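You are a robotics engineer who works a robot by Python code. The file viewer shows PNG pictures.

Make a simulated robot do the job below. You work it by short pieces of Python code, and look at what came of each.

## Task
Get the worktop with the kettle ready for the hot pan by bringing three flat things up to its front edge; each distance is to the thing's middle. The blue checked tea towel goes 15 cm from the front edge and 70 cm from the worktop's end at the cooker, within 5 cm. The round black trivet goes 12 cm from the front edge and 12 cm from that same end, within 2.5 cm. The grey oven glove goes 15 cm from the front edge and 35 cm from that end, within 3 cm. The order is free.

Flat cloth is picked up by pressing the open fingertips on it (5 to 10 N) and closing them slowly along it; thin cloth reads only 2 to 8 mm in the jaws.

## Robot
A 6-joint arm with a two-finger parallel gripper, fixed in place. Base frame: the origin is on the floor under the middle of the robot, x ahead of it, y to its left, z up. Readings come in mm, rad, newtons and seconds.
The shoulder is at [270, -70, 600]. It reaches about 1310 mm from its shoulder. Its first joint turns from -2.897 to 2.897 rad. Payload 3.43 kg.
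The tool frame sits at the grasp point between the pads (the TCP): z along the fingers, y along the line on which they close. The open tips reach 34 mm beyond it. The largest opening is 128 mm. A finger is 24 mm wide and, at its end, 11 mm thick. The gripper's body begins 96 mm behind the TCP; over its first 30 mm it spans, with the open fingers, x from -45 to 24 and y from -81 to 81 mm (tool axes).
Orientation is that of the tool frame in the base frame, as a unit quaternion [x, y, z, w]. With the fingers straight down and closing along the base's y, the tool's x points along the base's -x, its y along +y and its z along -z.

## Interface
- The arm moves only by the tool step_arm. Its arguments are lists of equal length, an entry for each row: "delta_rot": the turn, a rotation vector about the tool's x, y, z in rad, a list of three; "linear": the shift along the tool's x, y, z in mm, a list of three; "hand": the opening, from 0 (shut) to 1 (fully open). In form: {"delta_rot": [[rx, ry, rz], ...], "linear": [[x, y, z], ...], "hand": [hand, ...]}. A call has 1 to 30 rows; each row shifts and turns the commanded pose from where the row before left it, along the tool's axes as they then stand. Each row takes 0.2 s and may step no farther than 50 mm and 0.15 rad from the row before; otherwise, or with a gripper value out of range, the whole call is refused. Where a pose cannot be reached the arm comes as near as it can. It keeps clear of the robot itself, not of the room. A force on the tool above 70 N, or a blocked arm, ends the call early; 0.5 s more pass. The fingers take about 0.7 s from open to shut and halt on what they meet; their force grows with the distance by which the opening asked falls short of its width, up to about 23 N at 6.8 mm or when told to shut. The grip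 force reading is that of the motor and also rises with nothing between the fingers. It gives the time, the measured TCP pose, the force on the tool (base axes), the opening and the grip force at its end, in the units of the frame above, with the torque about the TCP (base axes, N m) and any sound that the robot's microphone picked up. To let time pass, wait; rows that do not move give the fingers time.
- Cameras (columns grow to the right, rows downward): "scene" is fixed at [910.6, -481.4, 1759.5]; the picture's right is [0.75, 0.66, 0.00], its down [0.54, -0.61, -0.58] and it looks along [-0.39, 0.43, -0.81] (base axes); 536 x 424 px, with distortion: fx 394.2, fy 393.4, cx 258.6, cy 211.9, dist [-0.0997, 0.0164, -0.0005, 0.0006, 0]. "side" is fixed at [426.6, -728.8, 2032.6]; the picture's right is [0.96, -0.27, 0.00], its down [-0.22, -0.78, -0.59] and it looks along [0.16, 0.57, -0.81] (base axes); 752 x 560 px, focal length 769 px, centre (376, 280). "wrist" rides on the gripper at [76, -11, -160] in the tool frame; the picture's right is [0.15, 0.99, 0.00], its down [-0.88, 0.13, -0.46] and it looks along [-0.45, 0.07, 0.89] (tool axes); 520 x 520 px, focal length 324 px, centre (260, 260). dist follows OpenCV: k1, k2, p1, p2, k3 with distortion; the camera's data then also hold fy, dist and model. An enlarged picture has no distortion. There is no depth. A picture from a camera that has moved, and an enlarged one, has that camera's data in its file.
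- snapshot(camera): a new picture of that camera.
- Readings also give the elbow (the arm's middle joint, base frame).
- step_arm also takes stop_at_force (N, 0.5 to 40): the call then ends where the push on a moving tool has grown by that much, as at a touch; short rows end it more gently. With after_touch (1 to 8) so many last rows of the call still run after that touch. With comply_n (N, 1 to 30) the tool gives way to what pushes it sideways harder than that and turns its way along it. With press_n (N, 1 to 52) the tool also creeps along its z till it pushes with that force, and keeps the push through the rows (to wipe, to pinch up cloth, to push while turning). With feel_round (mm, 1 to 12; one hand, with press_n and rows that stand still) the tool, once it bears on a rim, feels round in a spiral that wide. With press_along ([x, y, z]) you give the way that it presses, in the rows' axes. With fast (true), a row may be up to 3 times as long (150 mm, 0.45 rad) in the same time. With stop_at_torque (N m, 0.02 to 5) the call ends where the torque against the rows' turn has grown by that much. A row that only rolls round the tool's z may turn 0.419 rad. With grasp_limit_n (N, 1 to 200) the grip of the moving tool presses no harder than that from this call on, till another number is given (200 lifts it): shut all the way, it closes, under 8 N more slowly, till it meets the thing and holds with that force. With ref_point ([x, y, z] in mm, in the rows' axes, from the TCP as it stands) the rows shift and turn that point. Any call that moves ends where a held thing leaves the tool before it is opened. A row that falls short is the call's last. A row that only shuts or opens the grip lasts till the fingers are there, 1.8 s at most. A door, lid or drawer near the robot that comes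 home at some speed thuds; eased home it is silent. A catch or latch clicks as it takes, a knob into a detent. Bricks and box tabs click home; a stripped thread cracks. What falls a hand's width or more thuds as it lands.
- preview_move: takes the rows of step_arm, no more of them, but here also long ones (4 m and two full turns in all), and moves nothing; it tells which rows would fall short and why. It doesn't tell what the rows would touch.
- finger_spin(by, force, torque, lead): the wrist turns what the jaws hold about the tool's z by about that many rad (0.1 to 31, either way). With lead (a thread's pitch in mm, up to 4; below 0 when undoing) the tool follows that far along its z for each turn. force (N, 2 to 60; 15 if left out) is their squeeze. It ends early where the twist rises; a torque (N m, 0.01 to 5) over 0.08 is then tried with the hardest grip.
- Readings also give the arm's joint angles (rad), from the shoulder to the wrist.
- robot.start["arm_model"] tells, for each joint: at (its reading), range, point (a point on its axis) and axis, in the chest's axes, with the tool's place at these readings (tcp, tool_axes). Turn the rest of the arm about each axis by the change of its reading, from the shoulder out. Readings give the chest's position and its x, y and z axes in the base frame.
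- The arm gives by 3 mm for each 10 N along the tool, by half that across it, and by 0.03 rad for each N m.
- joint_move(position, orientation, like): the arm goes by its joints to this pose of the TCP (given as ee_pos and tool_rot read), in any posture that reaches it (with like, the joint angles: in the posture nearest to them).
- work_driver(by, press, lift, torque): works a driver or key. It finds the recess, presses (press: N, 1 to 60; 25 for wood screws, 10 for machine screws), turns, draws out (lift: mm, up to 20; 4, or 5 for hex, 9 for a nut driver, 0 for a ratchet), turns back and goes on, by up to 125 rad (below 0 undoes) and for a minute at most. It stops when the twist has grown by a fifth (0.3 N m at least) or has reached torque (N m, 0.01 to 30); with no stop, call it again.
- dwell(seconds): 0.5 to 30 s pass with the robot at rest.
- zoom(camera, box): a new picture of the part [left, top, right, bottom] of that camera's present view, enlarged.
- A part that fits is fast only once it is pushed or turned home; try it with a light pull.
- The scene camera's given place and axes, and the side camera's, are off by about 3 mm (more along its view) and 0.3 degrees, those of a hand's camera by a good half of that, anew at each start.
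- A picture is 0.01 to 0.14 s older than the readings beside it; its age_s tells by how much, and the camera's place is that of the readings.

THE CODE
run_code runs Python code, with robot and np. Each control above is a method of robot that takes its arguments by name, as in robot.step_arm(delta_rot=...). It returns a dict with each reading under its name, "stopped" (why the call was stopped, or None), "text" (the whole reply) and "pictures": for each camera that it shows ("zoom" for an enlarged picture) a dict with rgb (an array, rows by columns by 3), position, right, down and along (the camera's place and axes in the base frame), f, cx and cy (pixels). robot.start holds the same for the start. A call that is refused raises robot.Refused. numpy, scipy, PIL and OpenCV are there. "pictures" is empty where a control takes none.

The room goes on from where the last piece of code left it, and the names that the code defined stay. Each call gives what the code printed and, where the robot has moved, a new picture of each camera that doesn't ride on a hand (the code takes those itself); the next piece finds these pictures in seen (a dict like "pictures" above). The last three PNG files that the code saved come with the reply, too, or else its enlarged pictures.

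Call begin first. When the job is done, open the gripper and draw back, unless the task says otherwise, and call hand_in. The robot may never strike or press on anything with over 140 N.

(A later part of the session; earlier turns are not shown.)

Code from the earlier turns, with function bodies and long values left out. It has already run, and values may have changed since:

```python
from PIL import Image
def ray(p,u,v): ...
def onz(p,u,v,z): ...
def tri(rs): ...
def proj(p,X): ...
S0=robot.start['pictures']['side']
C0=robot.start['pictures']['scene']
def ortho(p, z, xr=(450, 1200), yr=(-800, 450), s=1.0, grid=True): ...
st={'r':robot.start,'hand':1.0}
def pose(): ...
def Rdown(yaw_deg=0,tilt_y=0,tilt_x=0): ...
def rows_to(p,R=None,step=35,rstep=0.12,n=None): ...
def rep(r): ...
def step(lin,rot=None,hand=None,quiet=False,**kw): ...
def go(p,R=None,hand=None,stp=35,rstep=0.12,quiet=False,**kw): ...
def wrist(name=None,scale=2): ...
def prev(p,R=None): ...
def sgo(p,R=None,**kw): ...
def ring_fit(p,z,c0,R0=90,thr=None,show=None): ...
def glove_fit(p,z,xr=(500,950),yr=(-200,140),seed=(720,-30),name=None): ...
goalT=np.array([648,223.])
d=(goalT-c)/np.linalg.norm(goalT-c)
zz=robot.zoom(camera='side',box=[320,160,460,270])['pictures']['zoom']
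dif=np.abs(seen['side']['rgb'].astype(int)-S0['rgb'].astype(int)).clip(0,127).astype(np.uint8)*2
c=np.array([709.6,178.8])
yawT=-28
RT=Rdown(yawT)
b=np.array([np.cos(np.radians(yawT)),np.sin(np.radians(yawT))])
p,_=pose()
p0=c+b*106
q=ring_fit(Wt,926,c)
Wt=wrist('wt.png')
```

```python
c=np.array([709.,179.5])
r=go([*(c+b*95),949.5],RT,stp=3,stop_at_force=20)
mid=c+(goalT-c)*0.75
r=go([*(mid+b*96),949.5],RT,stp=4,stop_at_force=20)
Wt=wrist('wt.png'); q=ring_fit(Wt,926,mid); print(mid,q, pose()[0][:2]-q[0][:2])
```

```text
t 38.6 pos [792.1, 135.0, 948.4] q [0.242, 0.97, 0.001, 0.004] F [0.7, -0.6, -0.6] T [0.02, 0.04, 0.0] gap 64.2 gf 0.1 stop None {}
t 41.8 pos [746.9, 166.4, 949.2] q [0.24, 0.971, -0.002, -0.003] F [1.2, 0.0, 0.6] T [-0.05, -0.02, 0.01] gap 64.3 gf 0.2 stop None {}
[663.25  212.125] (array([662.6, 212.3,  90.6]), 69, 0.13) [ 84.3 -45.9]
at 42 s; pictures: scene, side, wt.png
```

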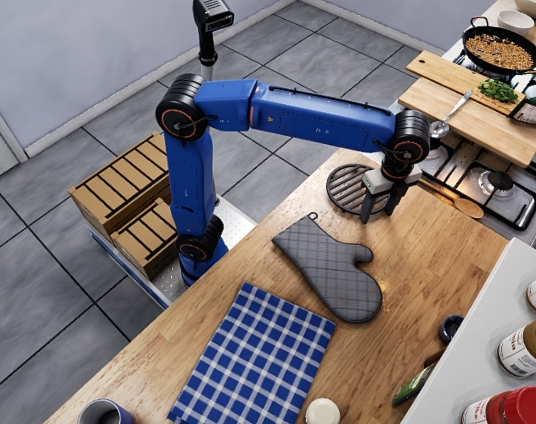

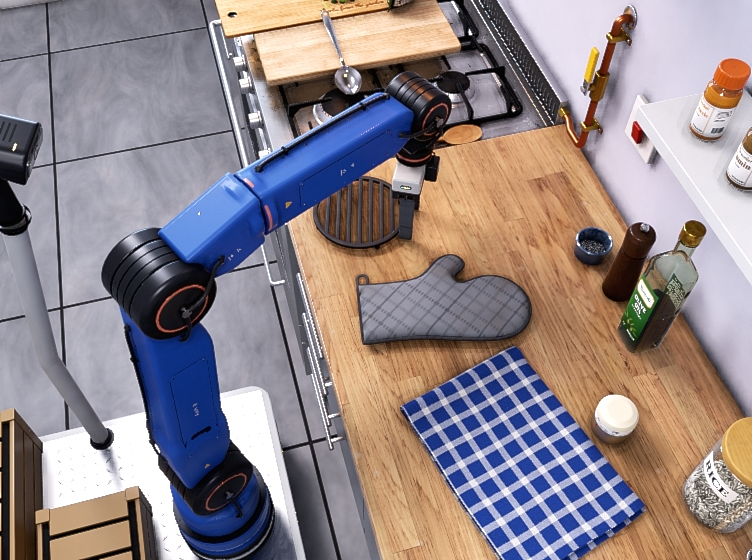

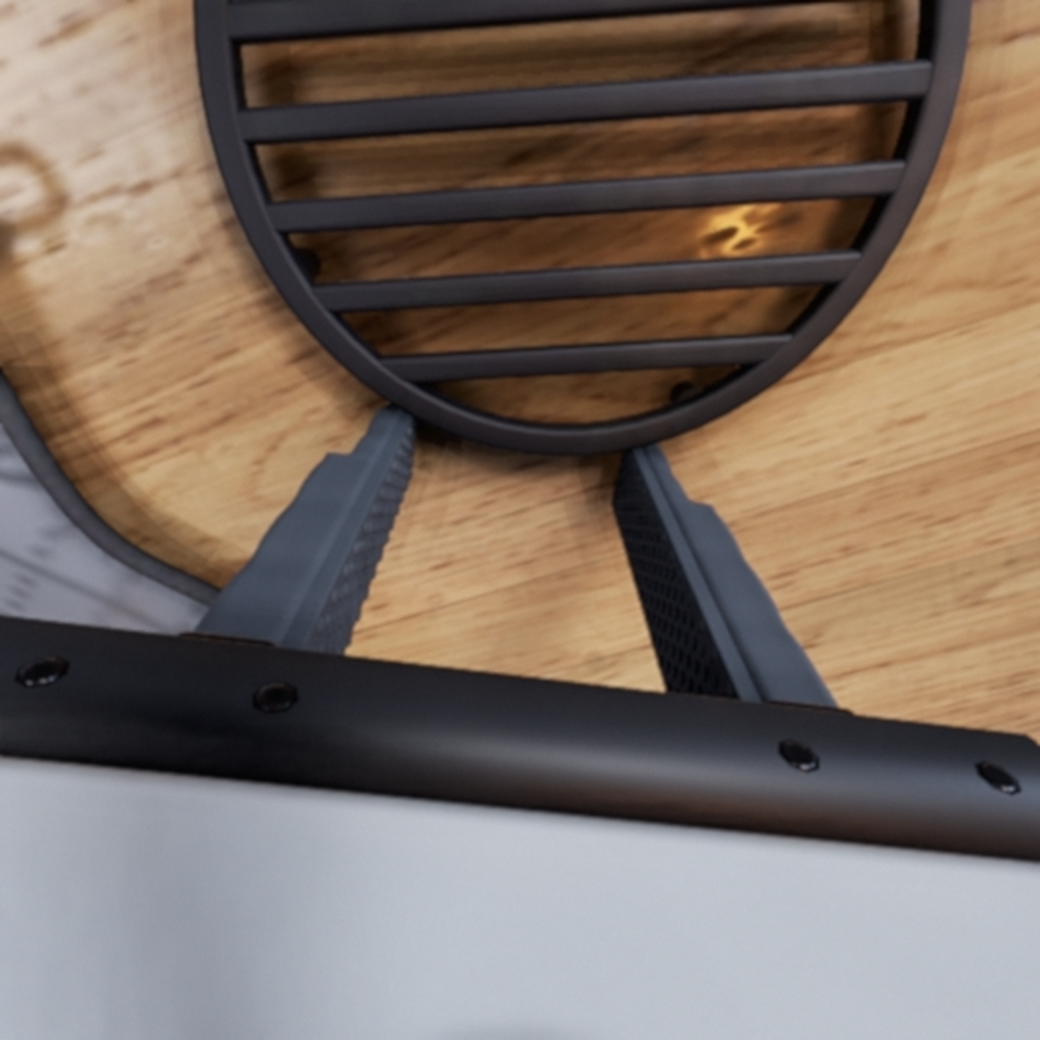

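```python
p,_=pose()
r=go([*(p[:2]+goalT-q[0][:2]),949.5],RT,stp=3,stop_at_force=20)
p,_=pose()
go([*(p[:2]+b*12),951],RT,stp=6)
go([*(p[:2]+b*12),1040],RT,stp=20)
Wt=wrist(); print('trivet',ring_fit(Wt,926,goalT))
sgo([740,-30,1100],Rdown(-10),hand=1)
Wg=wrist()
Image.fromarray(ortho(Wg,920,xr=(500,950),yr=(-220,330),s=1.8)).save('og.png')
```

```text
t 43.7 pos [733.2, 177.2, 949.0] q [0.244, 0.97, 0.001, -0.001] F [0.6, 0.6, -0.1] T [0.01, 0.02, 0.01] gap 64.3 gf 0.3 stop None {}
t 44.7 pos [742.2, 171.4, 950.6] q [0.241, 0.971, -0.001, 0.003] F [-0.1, -0.5, -0.5] T [-0.04, 0.01, 0.03] gap 64.2 gf 0.1 stop None {}
t 46.3 pos [745.0, 172.6, 1040.2] q [0.242, 0.97, 0.001, -0.001] F [0.4, 1.4, 0.1] T [-0.03, -0.02, -0.01] gap 64.2 gf 0.1 stop None {}
trivet (array([648.3, 221.3,  89.7]), 72, 0.13)
[740, -30, 1100] every row is in reach
t 48.2 pos [737.7, -29.8, 1100.7] q [0.087, 0.996, 0.002, 0.002] F [0.1, 0.7, 0.1] T [-0.03, 0.01, 0.0] gap 127.5 gf 0.1 stop None {}
at 48 s; pictures: scene, side, og.png
```

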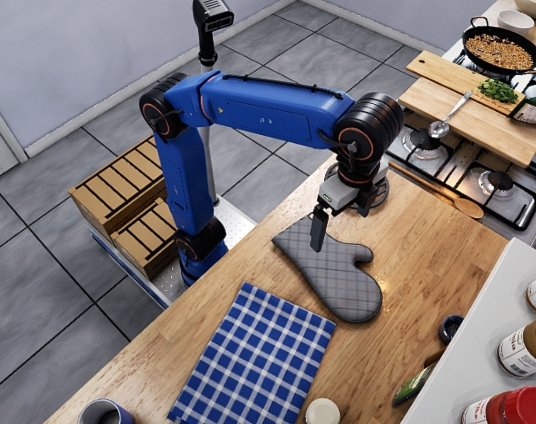

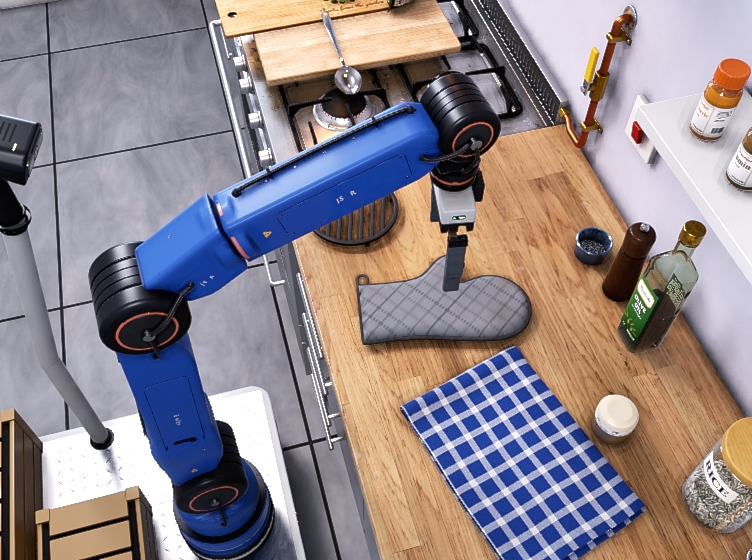

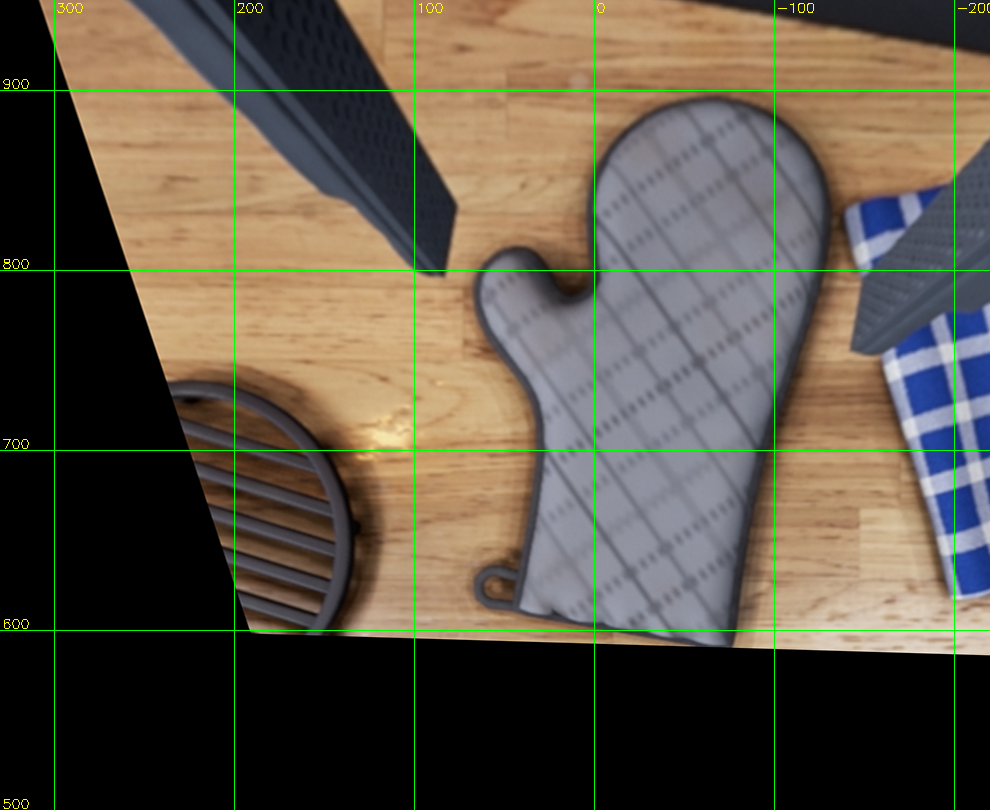

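```python
print(glove_fit(Wg,920,xr=(585,920),yr=(-136,75)))
RG=Rdown(-10)
sgo([730,-36,1000],RG,hand=56/128,stp=25)
r=go([730,-36,948],RG,stp=3,stop_at_force=3)
Wg2=wrist('wg.png')
Image.fromarray(ortho(Wg2,920,xr=(500,950),yr=(-220,330),s=1.8)).save('og.png')
```

```text
{'centroid': (np.float64(745.0), np.float64(-38.0)), 'bbox': (np.float64(590.5), np.float64(895.0), np.float64(-131.0), np.float64(66.0)), 'bc': (np.float64(742.75), np.float64(-32.5)), 'rect': ((751.1942138671875, -19.71514129638672), (186.01177978515625, 304.2760925292969), 76.10575103759766)}
[730, -36, 1000] every row is in reach
t 49.5 pos [731.5, -35.9, 1000.0] q [0.088, 0.996, 0.001, -0.001] F [-0.1, -0.4, -0.2] T [0.0, -0.04, -0.01] gap 56.7 gf 0.1 stop None {}
t 52.5 pos [730.0, -37.8, 971.0] q [0.088, 0.996, 0.001, -0.001] F [1.0, 0.4, 0.2] T [-0.05, -0.02, 0.0] gap 56.7 gf 0.0 stop stopped in row 12: the force on the tool changed by as much as was asked; the commanded pose now lies on the row's line, as far along as the tool got {}
at 52 s; pictures: scene, side, wg.png, og.png
```

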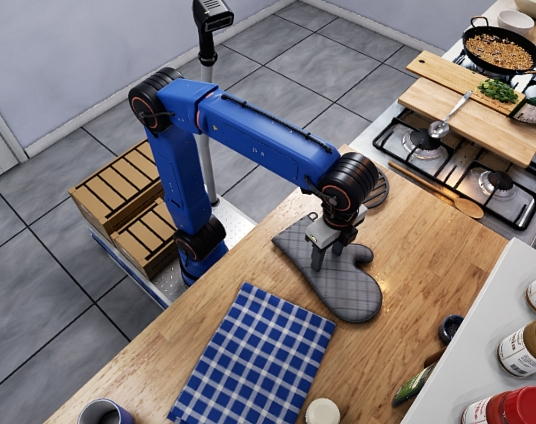

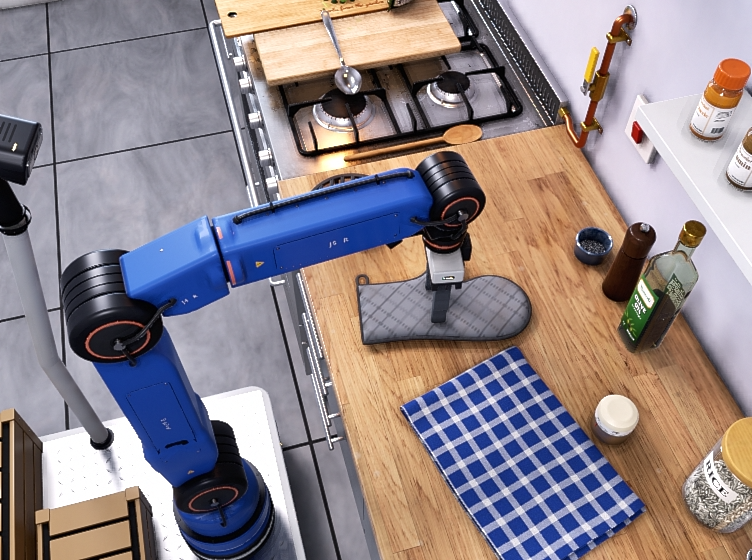

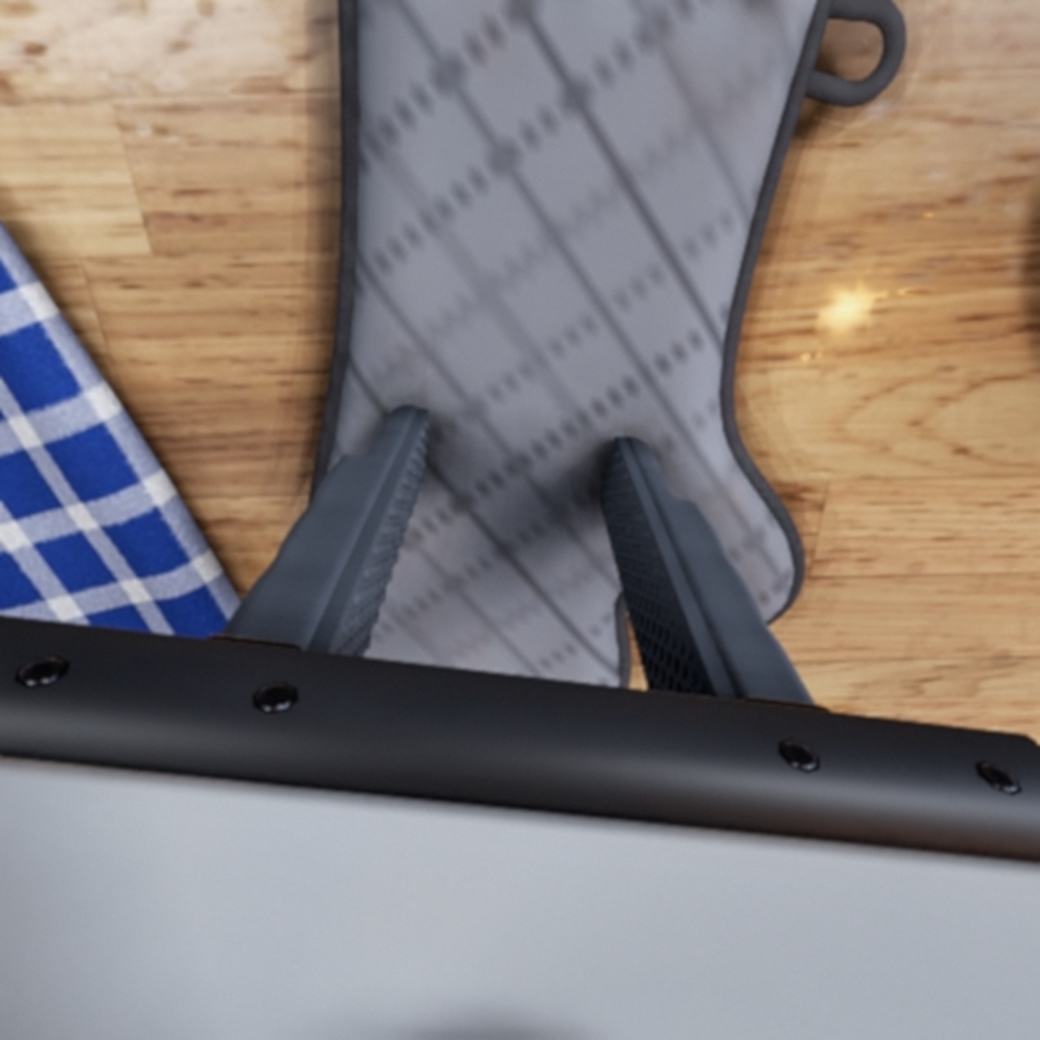

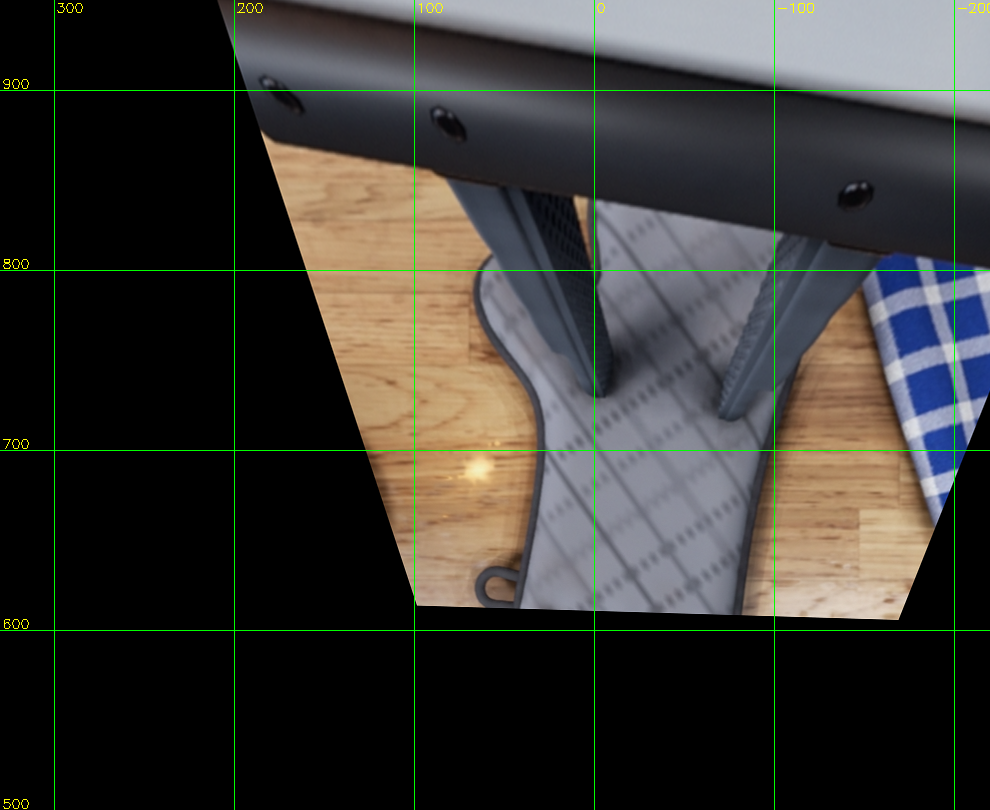

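```python
r=step([[0,0,0]]*5,press_n=5)
p,_=pose()
tg=np.array([665,-14.7])
h=(p[:2]+tg)/2
r=go([*h,p[2]],Rdown(-5),stp=3,press_n=5)
Wg2=wrist('wg.png')
Image.fromarray(ortho(Wg2,920,xr=(500,950),yr=(-220,330),s=1.8)).save('og.png')
```

```text
t 53.6 pos [731.0, -38.4, 967.9] q [0.088, 0.996, 0.0, -0.002] F [-0.4, 0.1, 2.0] T [-0.07, 0.05, 0.0] gap 56.7 gf 0.1 stop None {'mean force': [-0.26, -0.22, 2.16]}
t 56.6 pos [697.9, -25.6, 965.4] q [0.043, 0.999, -0.006, 0.002] F [1.4, 0.4, 3.1] T [-0.08, -0.01, 0.08] gap 56.5 gf 0.2 stop None {}
at 57 s; pictures: scene, side, wg.png, og.png
```

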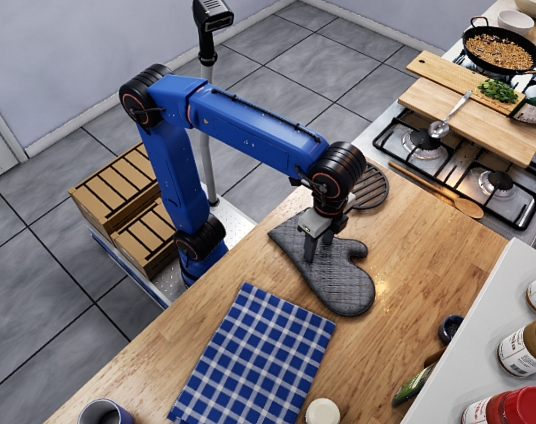

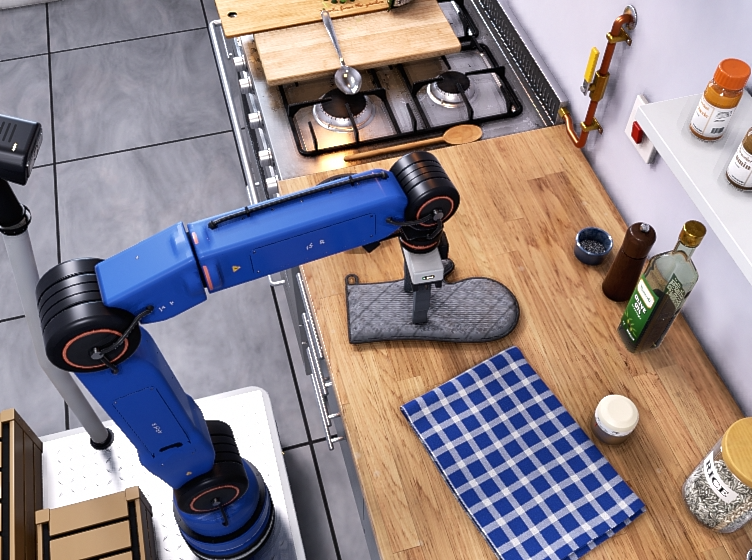

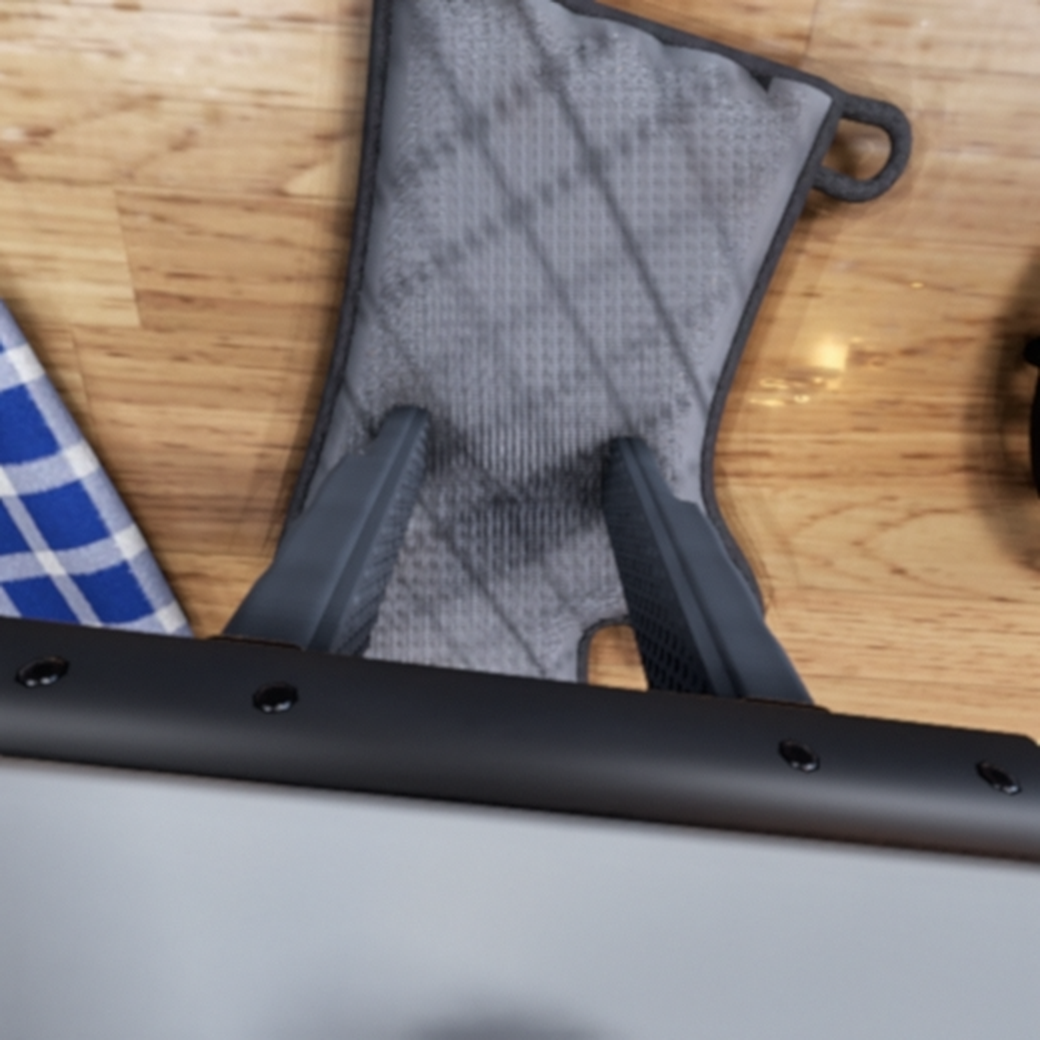

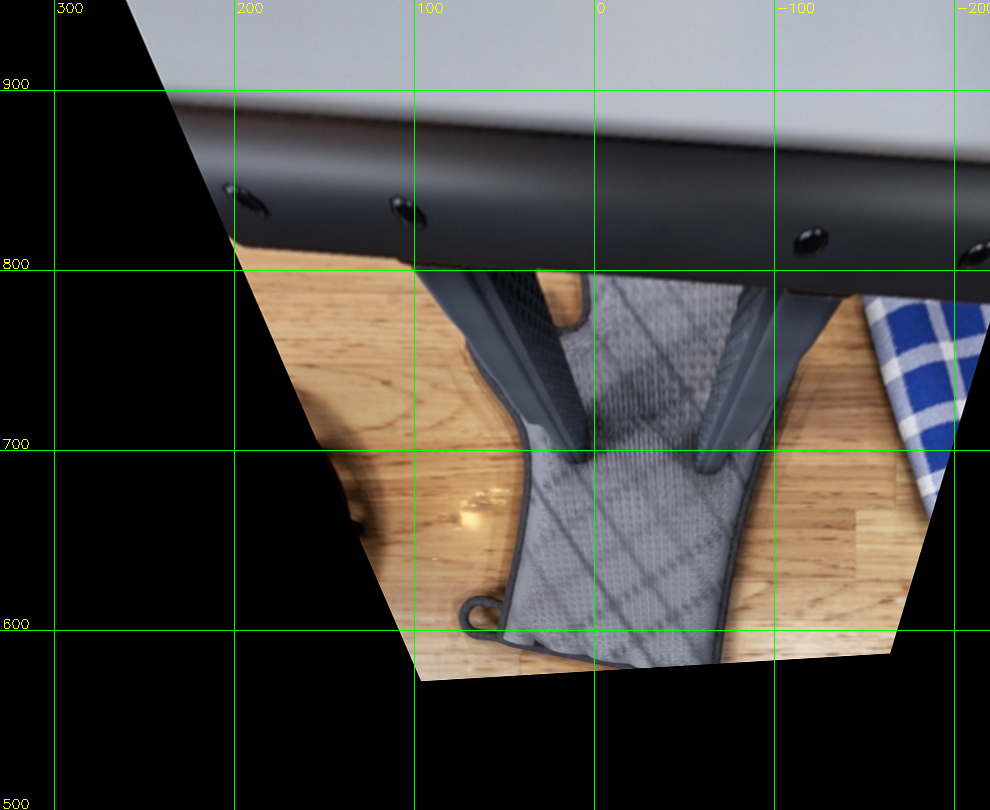

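```python
r=step([[0,0,0]]*8,press_n=8)
p,_=pose()
r=go([p[0]-24,p[1]+8.5,p[2]],Rdown(-2),stp=2,press_n=8)
Wg2=wrist('wg.png')
Image.fromarray(ortho(Wg2,920,xr=(500,950),yr=(-220,330),s=1.8)).save('og.png')
zg=robot.zoom(camera='side',box=[315,235,535,375])['pictures']['zoom']
Image.fromarray(zg['rgb']).save('zg.png')
```

```text
t 58.4 pos [697.4, -25.8, 964.0] q [0.043, 0.999, -0.007, 0.0] F [0.2, -0.9, 5.6] T [-0.21, 0.05, 0.05] gap 56.7 gf 0.1 stop None {'mean force': [0.63, -0.28, 5.88]}
t 61.5 pos [674.3, -17.6, 962.8] q [0.019, 1.0, 0.001, 0.003] F [3.8, -1.0, 8.1] T [-0.26, -0.03, 0.13] gap 56.7 gf 0.3 stop None {}
at 62 s; pictures: scene, side, wg.png, og.png, zg.png
```

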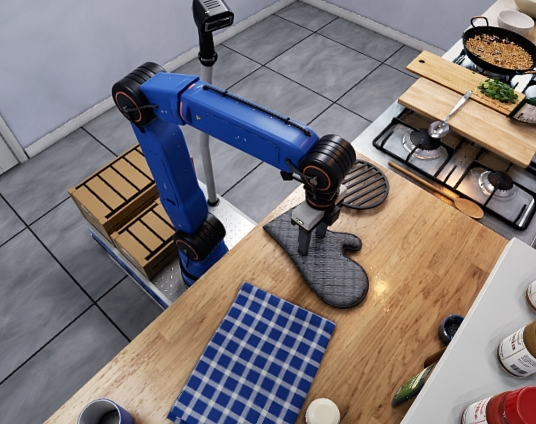

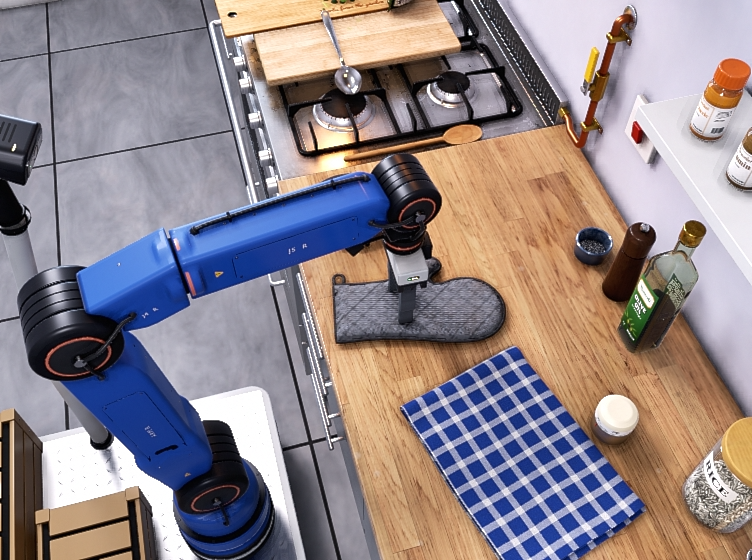

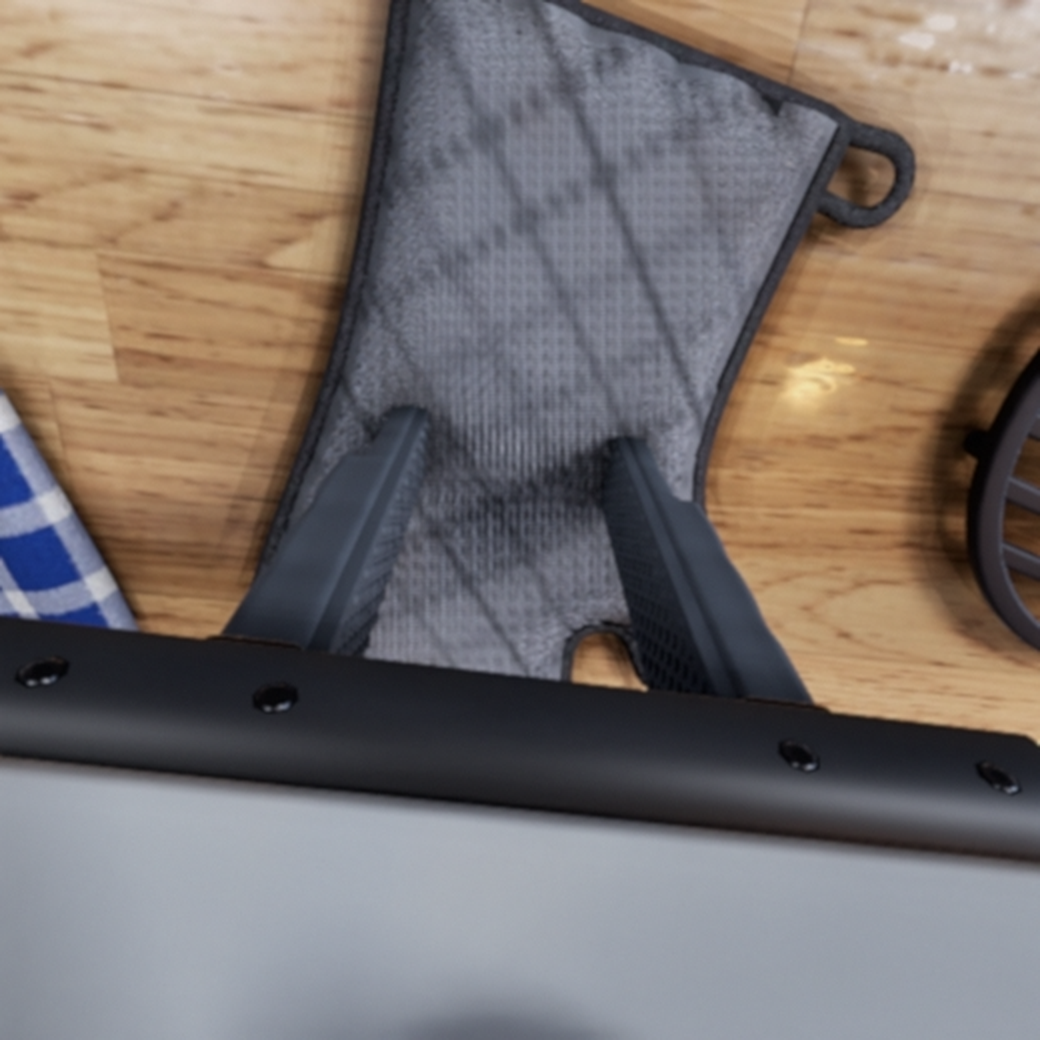

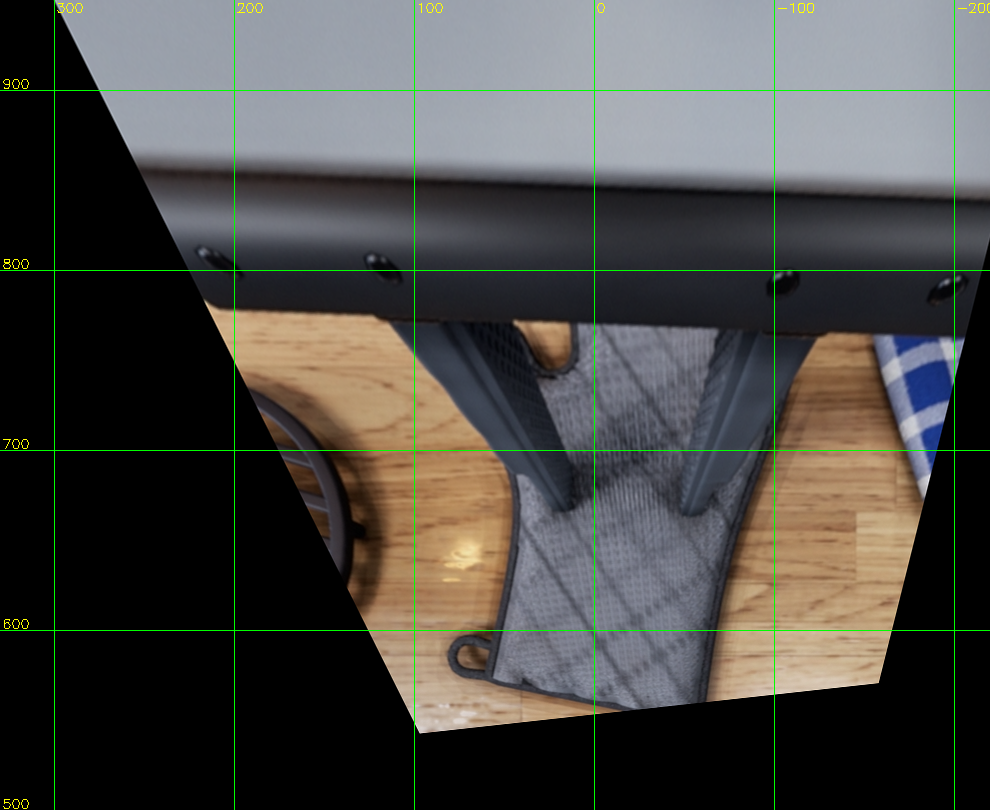

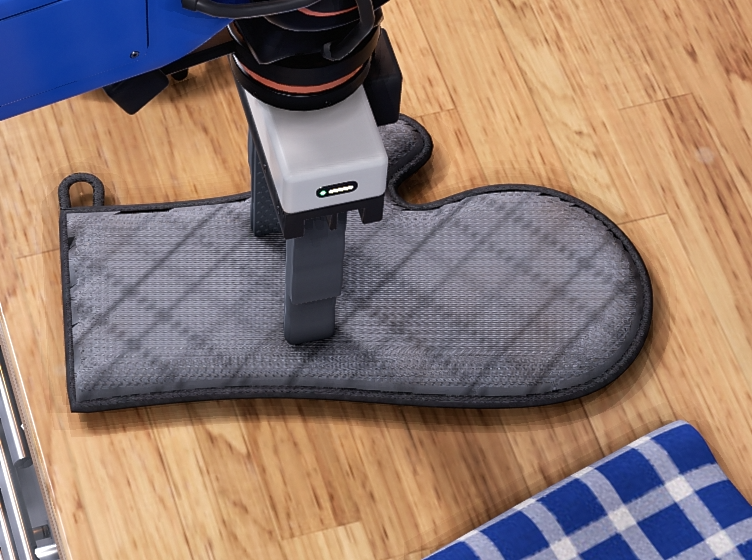

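```python
p,_=pose()
r=go([p[0]-25,p[1]+11,p[2]],Rdown(0),stp=2,press_n=8)
p,_=pose()
go([p[0],p[1],p[2]+30],stp=5)
sgo([680,-10,1100],Rdown(0),hand=1,stp=25)
Wg=wrist('wg.png')
Image.fromarray(ortho(Wg,920,xr=(480,930),yr=(-220,330),s=1.8)).save('og.png')
print(glove_fit(Wg,920,xr=(529,900),yr=(-115,105),seed=(680,-10),name='g1.png'))
```

```text
t 64.7 pos [648.8, -6.1, 963.4] q [-0.006, 1.0, -0.001, -0.001] F [3.3, -1.1, 7.7] T [-0.3, -0.02, 0.09] gap 56.8 gf 1.0 stop None {}
t 66.4 pos [649.4, -6.4, 989.4] q [-0.002, 1.0, 0.001, 0.002] F [-0.3, -0.5, -0.1] T [0.04, 0.0, 0.01] gap 56.4 gf 0.0 stop None {}
[680, -10, 1100] every row is in reach
t 67.8 pos [679.0, -9.5, 1100.5] q [-0.004, 1.0, 0.0, -0.002] F [0.1, -0.2, 0.2] T [0.01, -0.02, -0.01] gap 128.1 gf 0.0 stop None {}
{'centroid': (np.float64(680.5), np.float64(-14.6)), 'bbox': (np.float64(529.5), np.float64(829.5), np.float64(-109.0), np.float64(88.5)), 'bc': (np.float64(679.5), np.float64(-10.25)), 'rect': ((686.2432250976562, 3.3068618774414062), (186.71681213378906, 305.27166748046875), 74.73138427734375)}
at 68 s; pictures: scene, side, wg.png, og.png, g1.png
```

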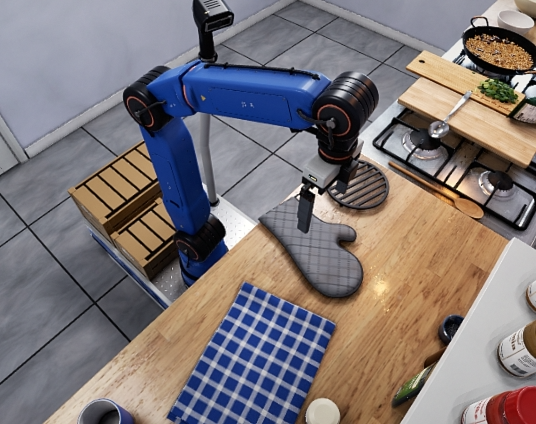

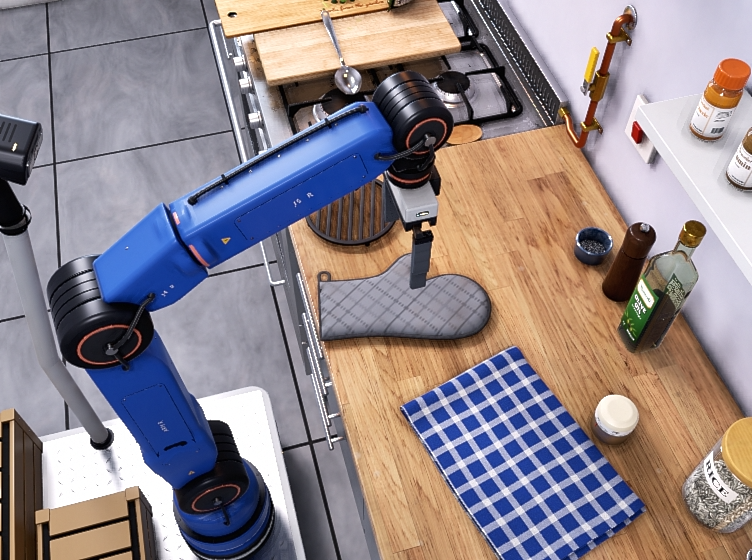

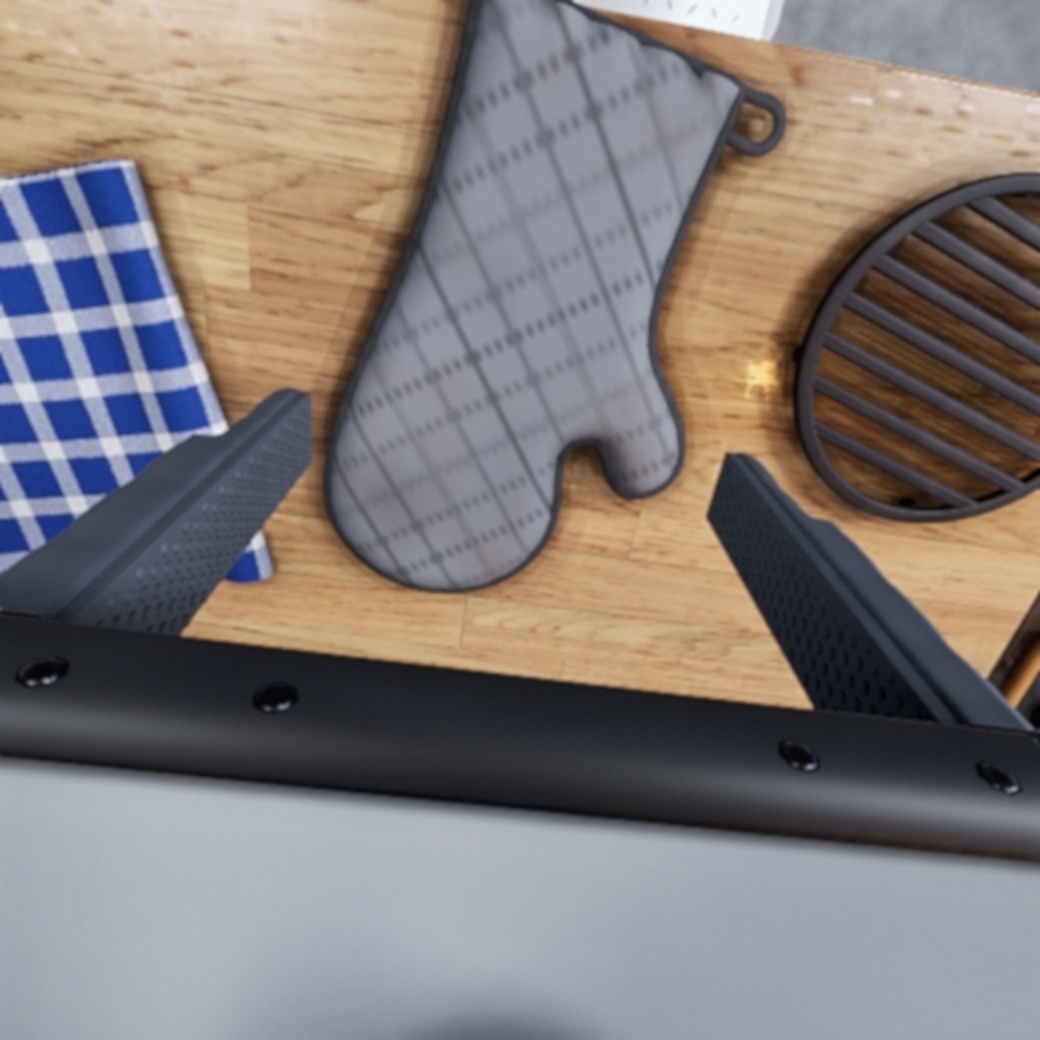

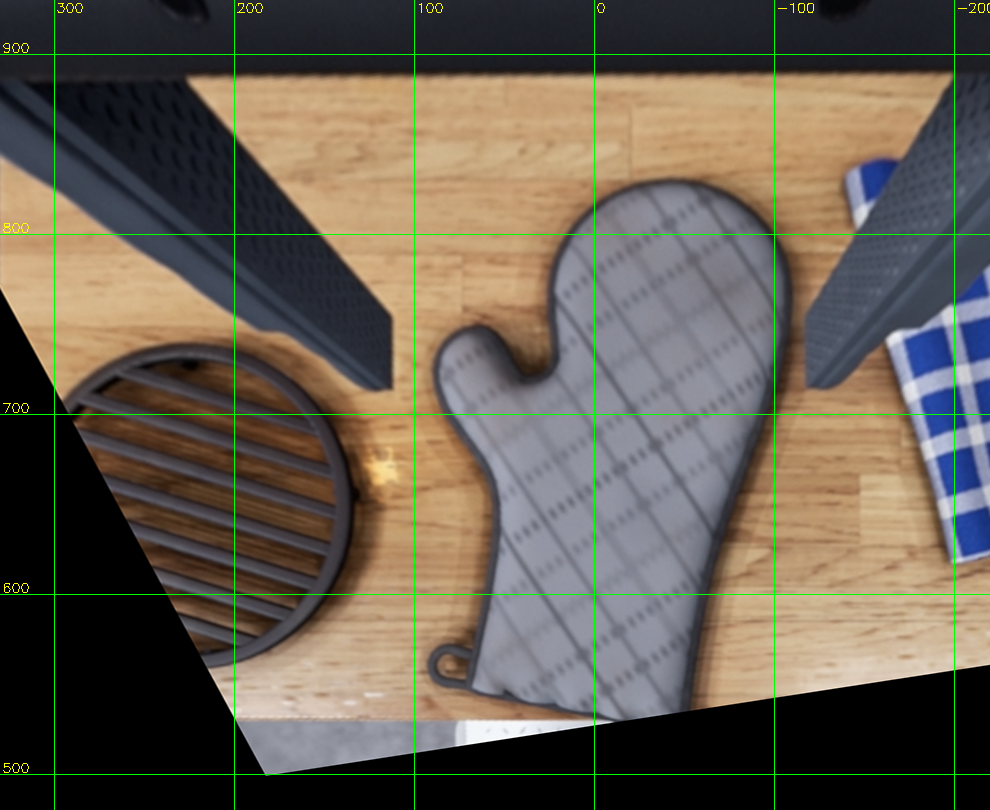

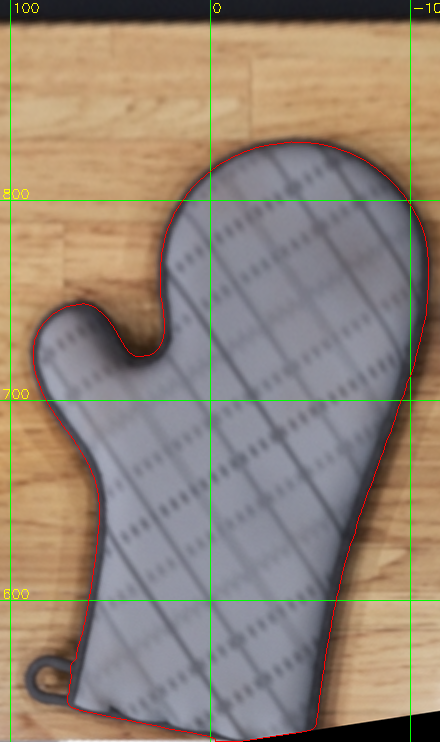

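```python
RW=Rdown(14.5)
sgo([720,-335,1110],RW)
Ww=wrist()
Image.fromarray(ortho(Ww,914,xr=(480,980),yr=(-680,-80),s=1.6)).save('ow_a.png')
sgo([697,-352,990],RW,stp=25)
r=go([697,-352,942],RW,stp=3,stop_at_force=3)
Ww2=wrist('ww.png')
Image.fromarray(ortho(Ww2,914,xr=(480,980),yr=(-680,-80),s=1.6)).save('ow_b.png')
```

```text
[720, -335, 1110] every row is in reach
t 70.3 pos [718.1, -336.5, 1110.2] q [-0.123, 0.992, 0.004, -0.001] F [0.2, 0.4, 0.3] T [0.01, -0.06, -0.01] gap 128.1 gf 0.0 stop None {}
[697, -352, 990] every row is in reach
t 72.2 pos [697.6, -351.9, 990.5] q [-0.125, 0.992, 0.001, 0.0] F [0.7, -0.1, 0.2] T [0.0, 0.0, -0.07] gap 128.1 gf 0.2 stop None {}
t 76.0 pos [696.5, -351.0, 949.3] q [-0.125, 0.992, -0.002, 0.001] F [-0.2, 0.1, 1.4] T [0.03, 0.07, 0.0] gap 128.1 gf 0.0 stop stopped in row 16: the force on the tool changed by as much as was asked; the commanded pose now lies on the row's line, as far along as the tool got {}
at 76 s; pictures: scene, side, ow_a.png, ww.png, ow_b.png
```

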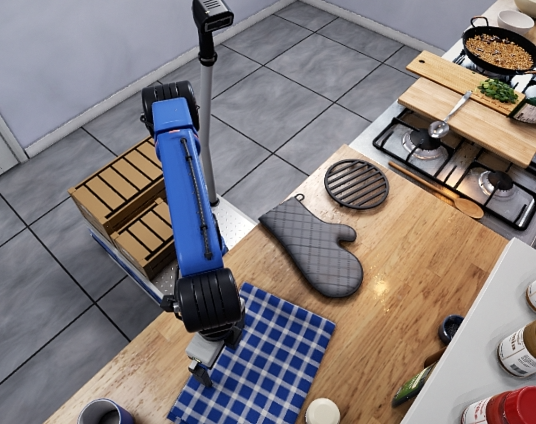

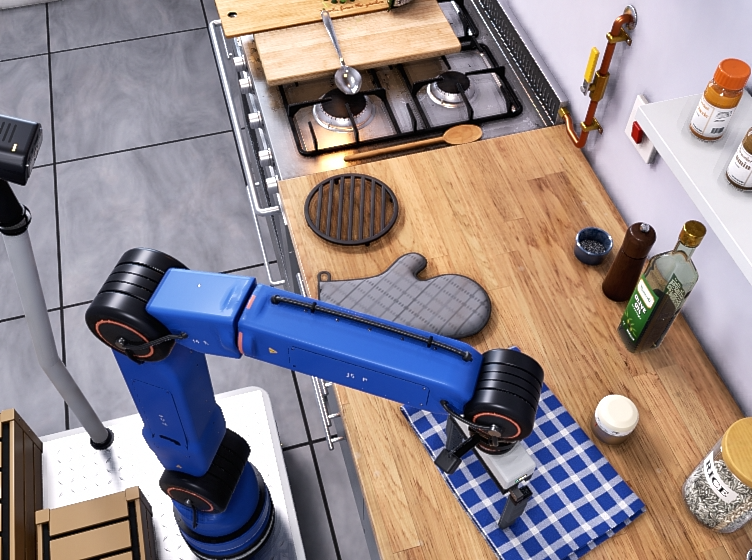

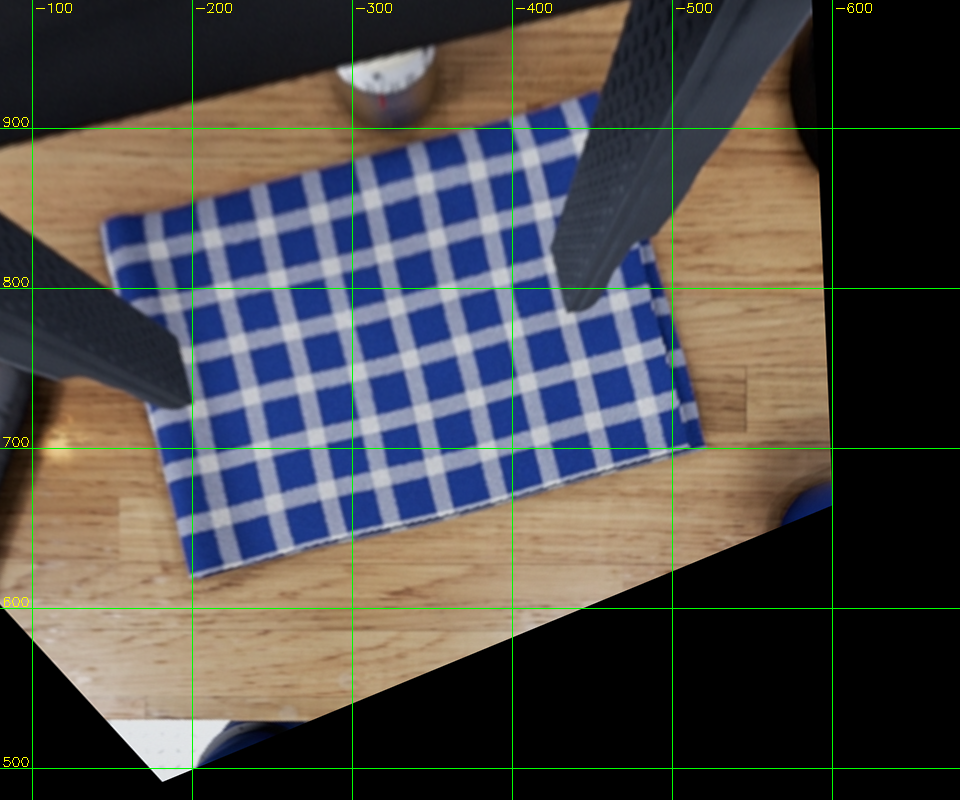

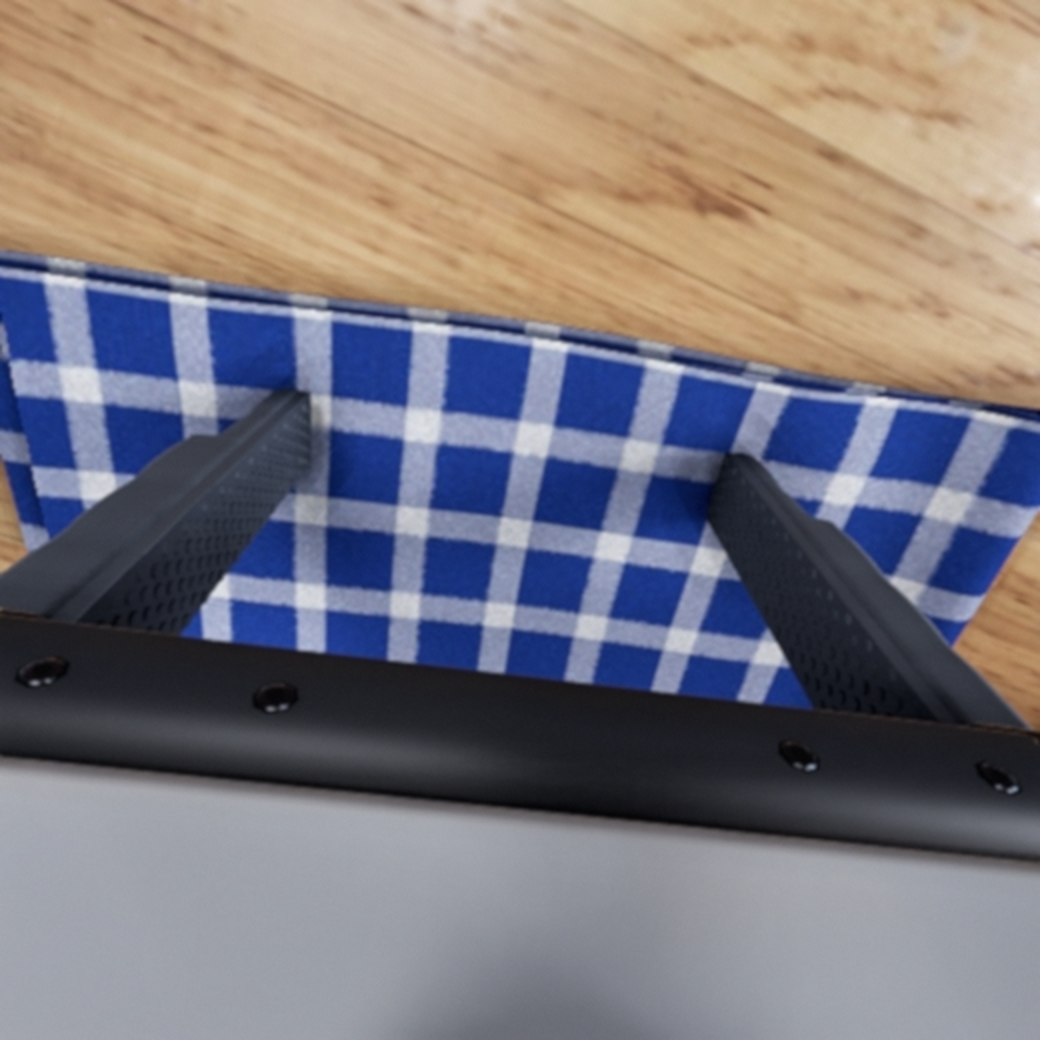

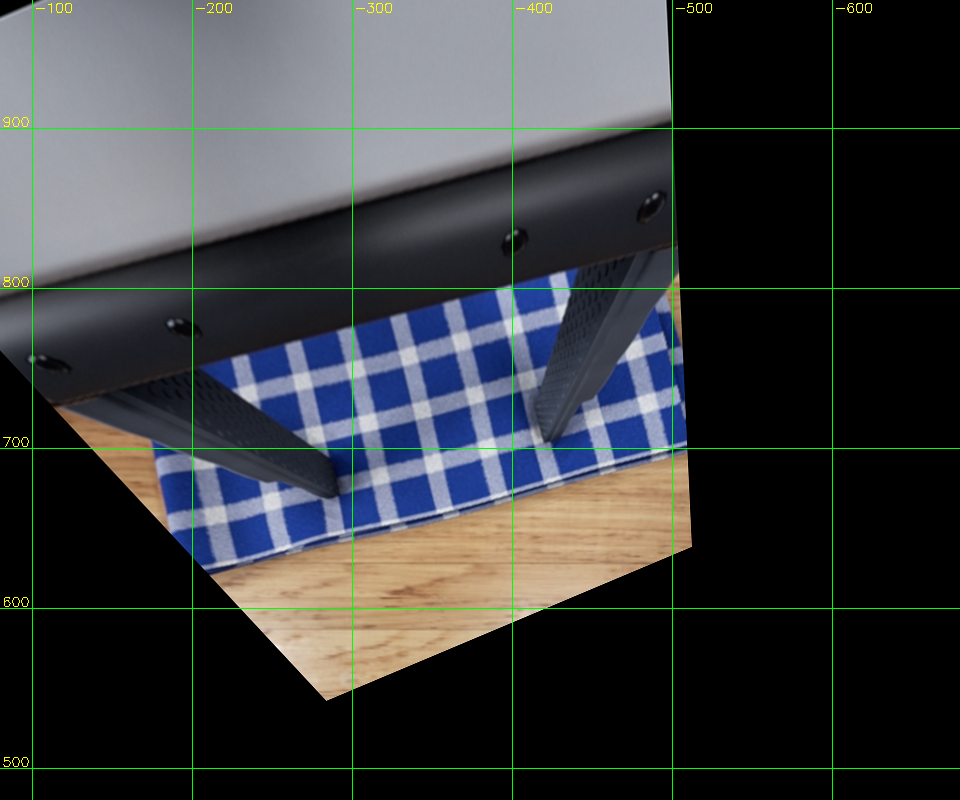

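```python
r=step([[0,0,0]]*7,press_n=7)
p,_=pose(); pW0=p.copy()
r=go([p[0]-24,p[1]-7,p[2]],RW,stp=2,press_n=7)
Ww2=wrist('ww.png')
Image.fromarray(ortho(Ww2,914,xr=(480,980),yr=(-680,-80),s=1.6)).save('ow_b.png')
zg=robot.zoom(camera='side',box=[370,340,670,560])['pictures']['zoom']
Image.fromarray(zg['rgb']).save('zg.png')
```

```text
t 77.7 pos [696.8, -352.4, 947.6] q [-0.125, 0.992, -0.001, 0.001] F [0.4, -0.3, 8.8] T [0.13, 0.06, -0.01] gap 128.1 gf 0.0 stop None {'mean force': [-0.21, 0.24, 5.85]}
t 80.7 pos [675.9, -360.9, 948.8] q [-0.13, 0.991, -0.001, -0.001] F [1.1, 0.2, 6.8] T [0.08, 0.0, -0.03] gap 128.1 gf 0.0 stop None {}
at 81 s; pictures: scene, side, ww.png, ow_b.png, zg.png
```

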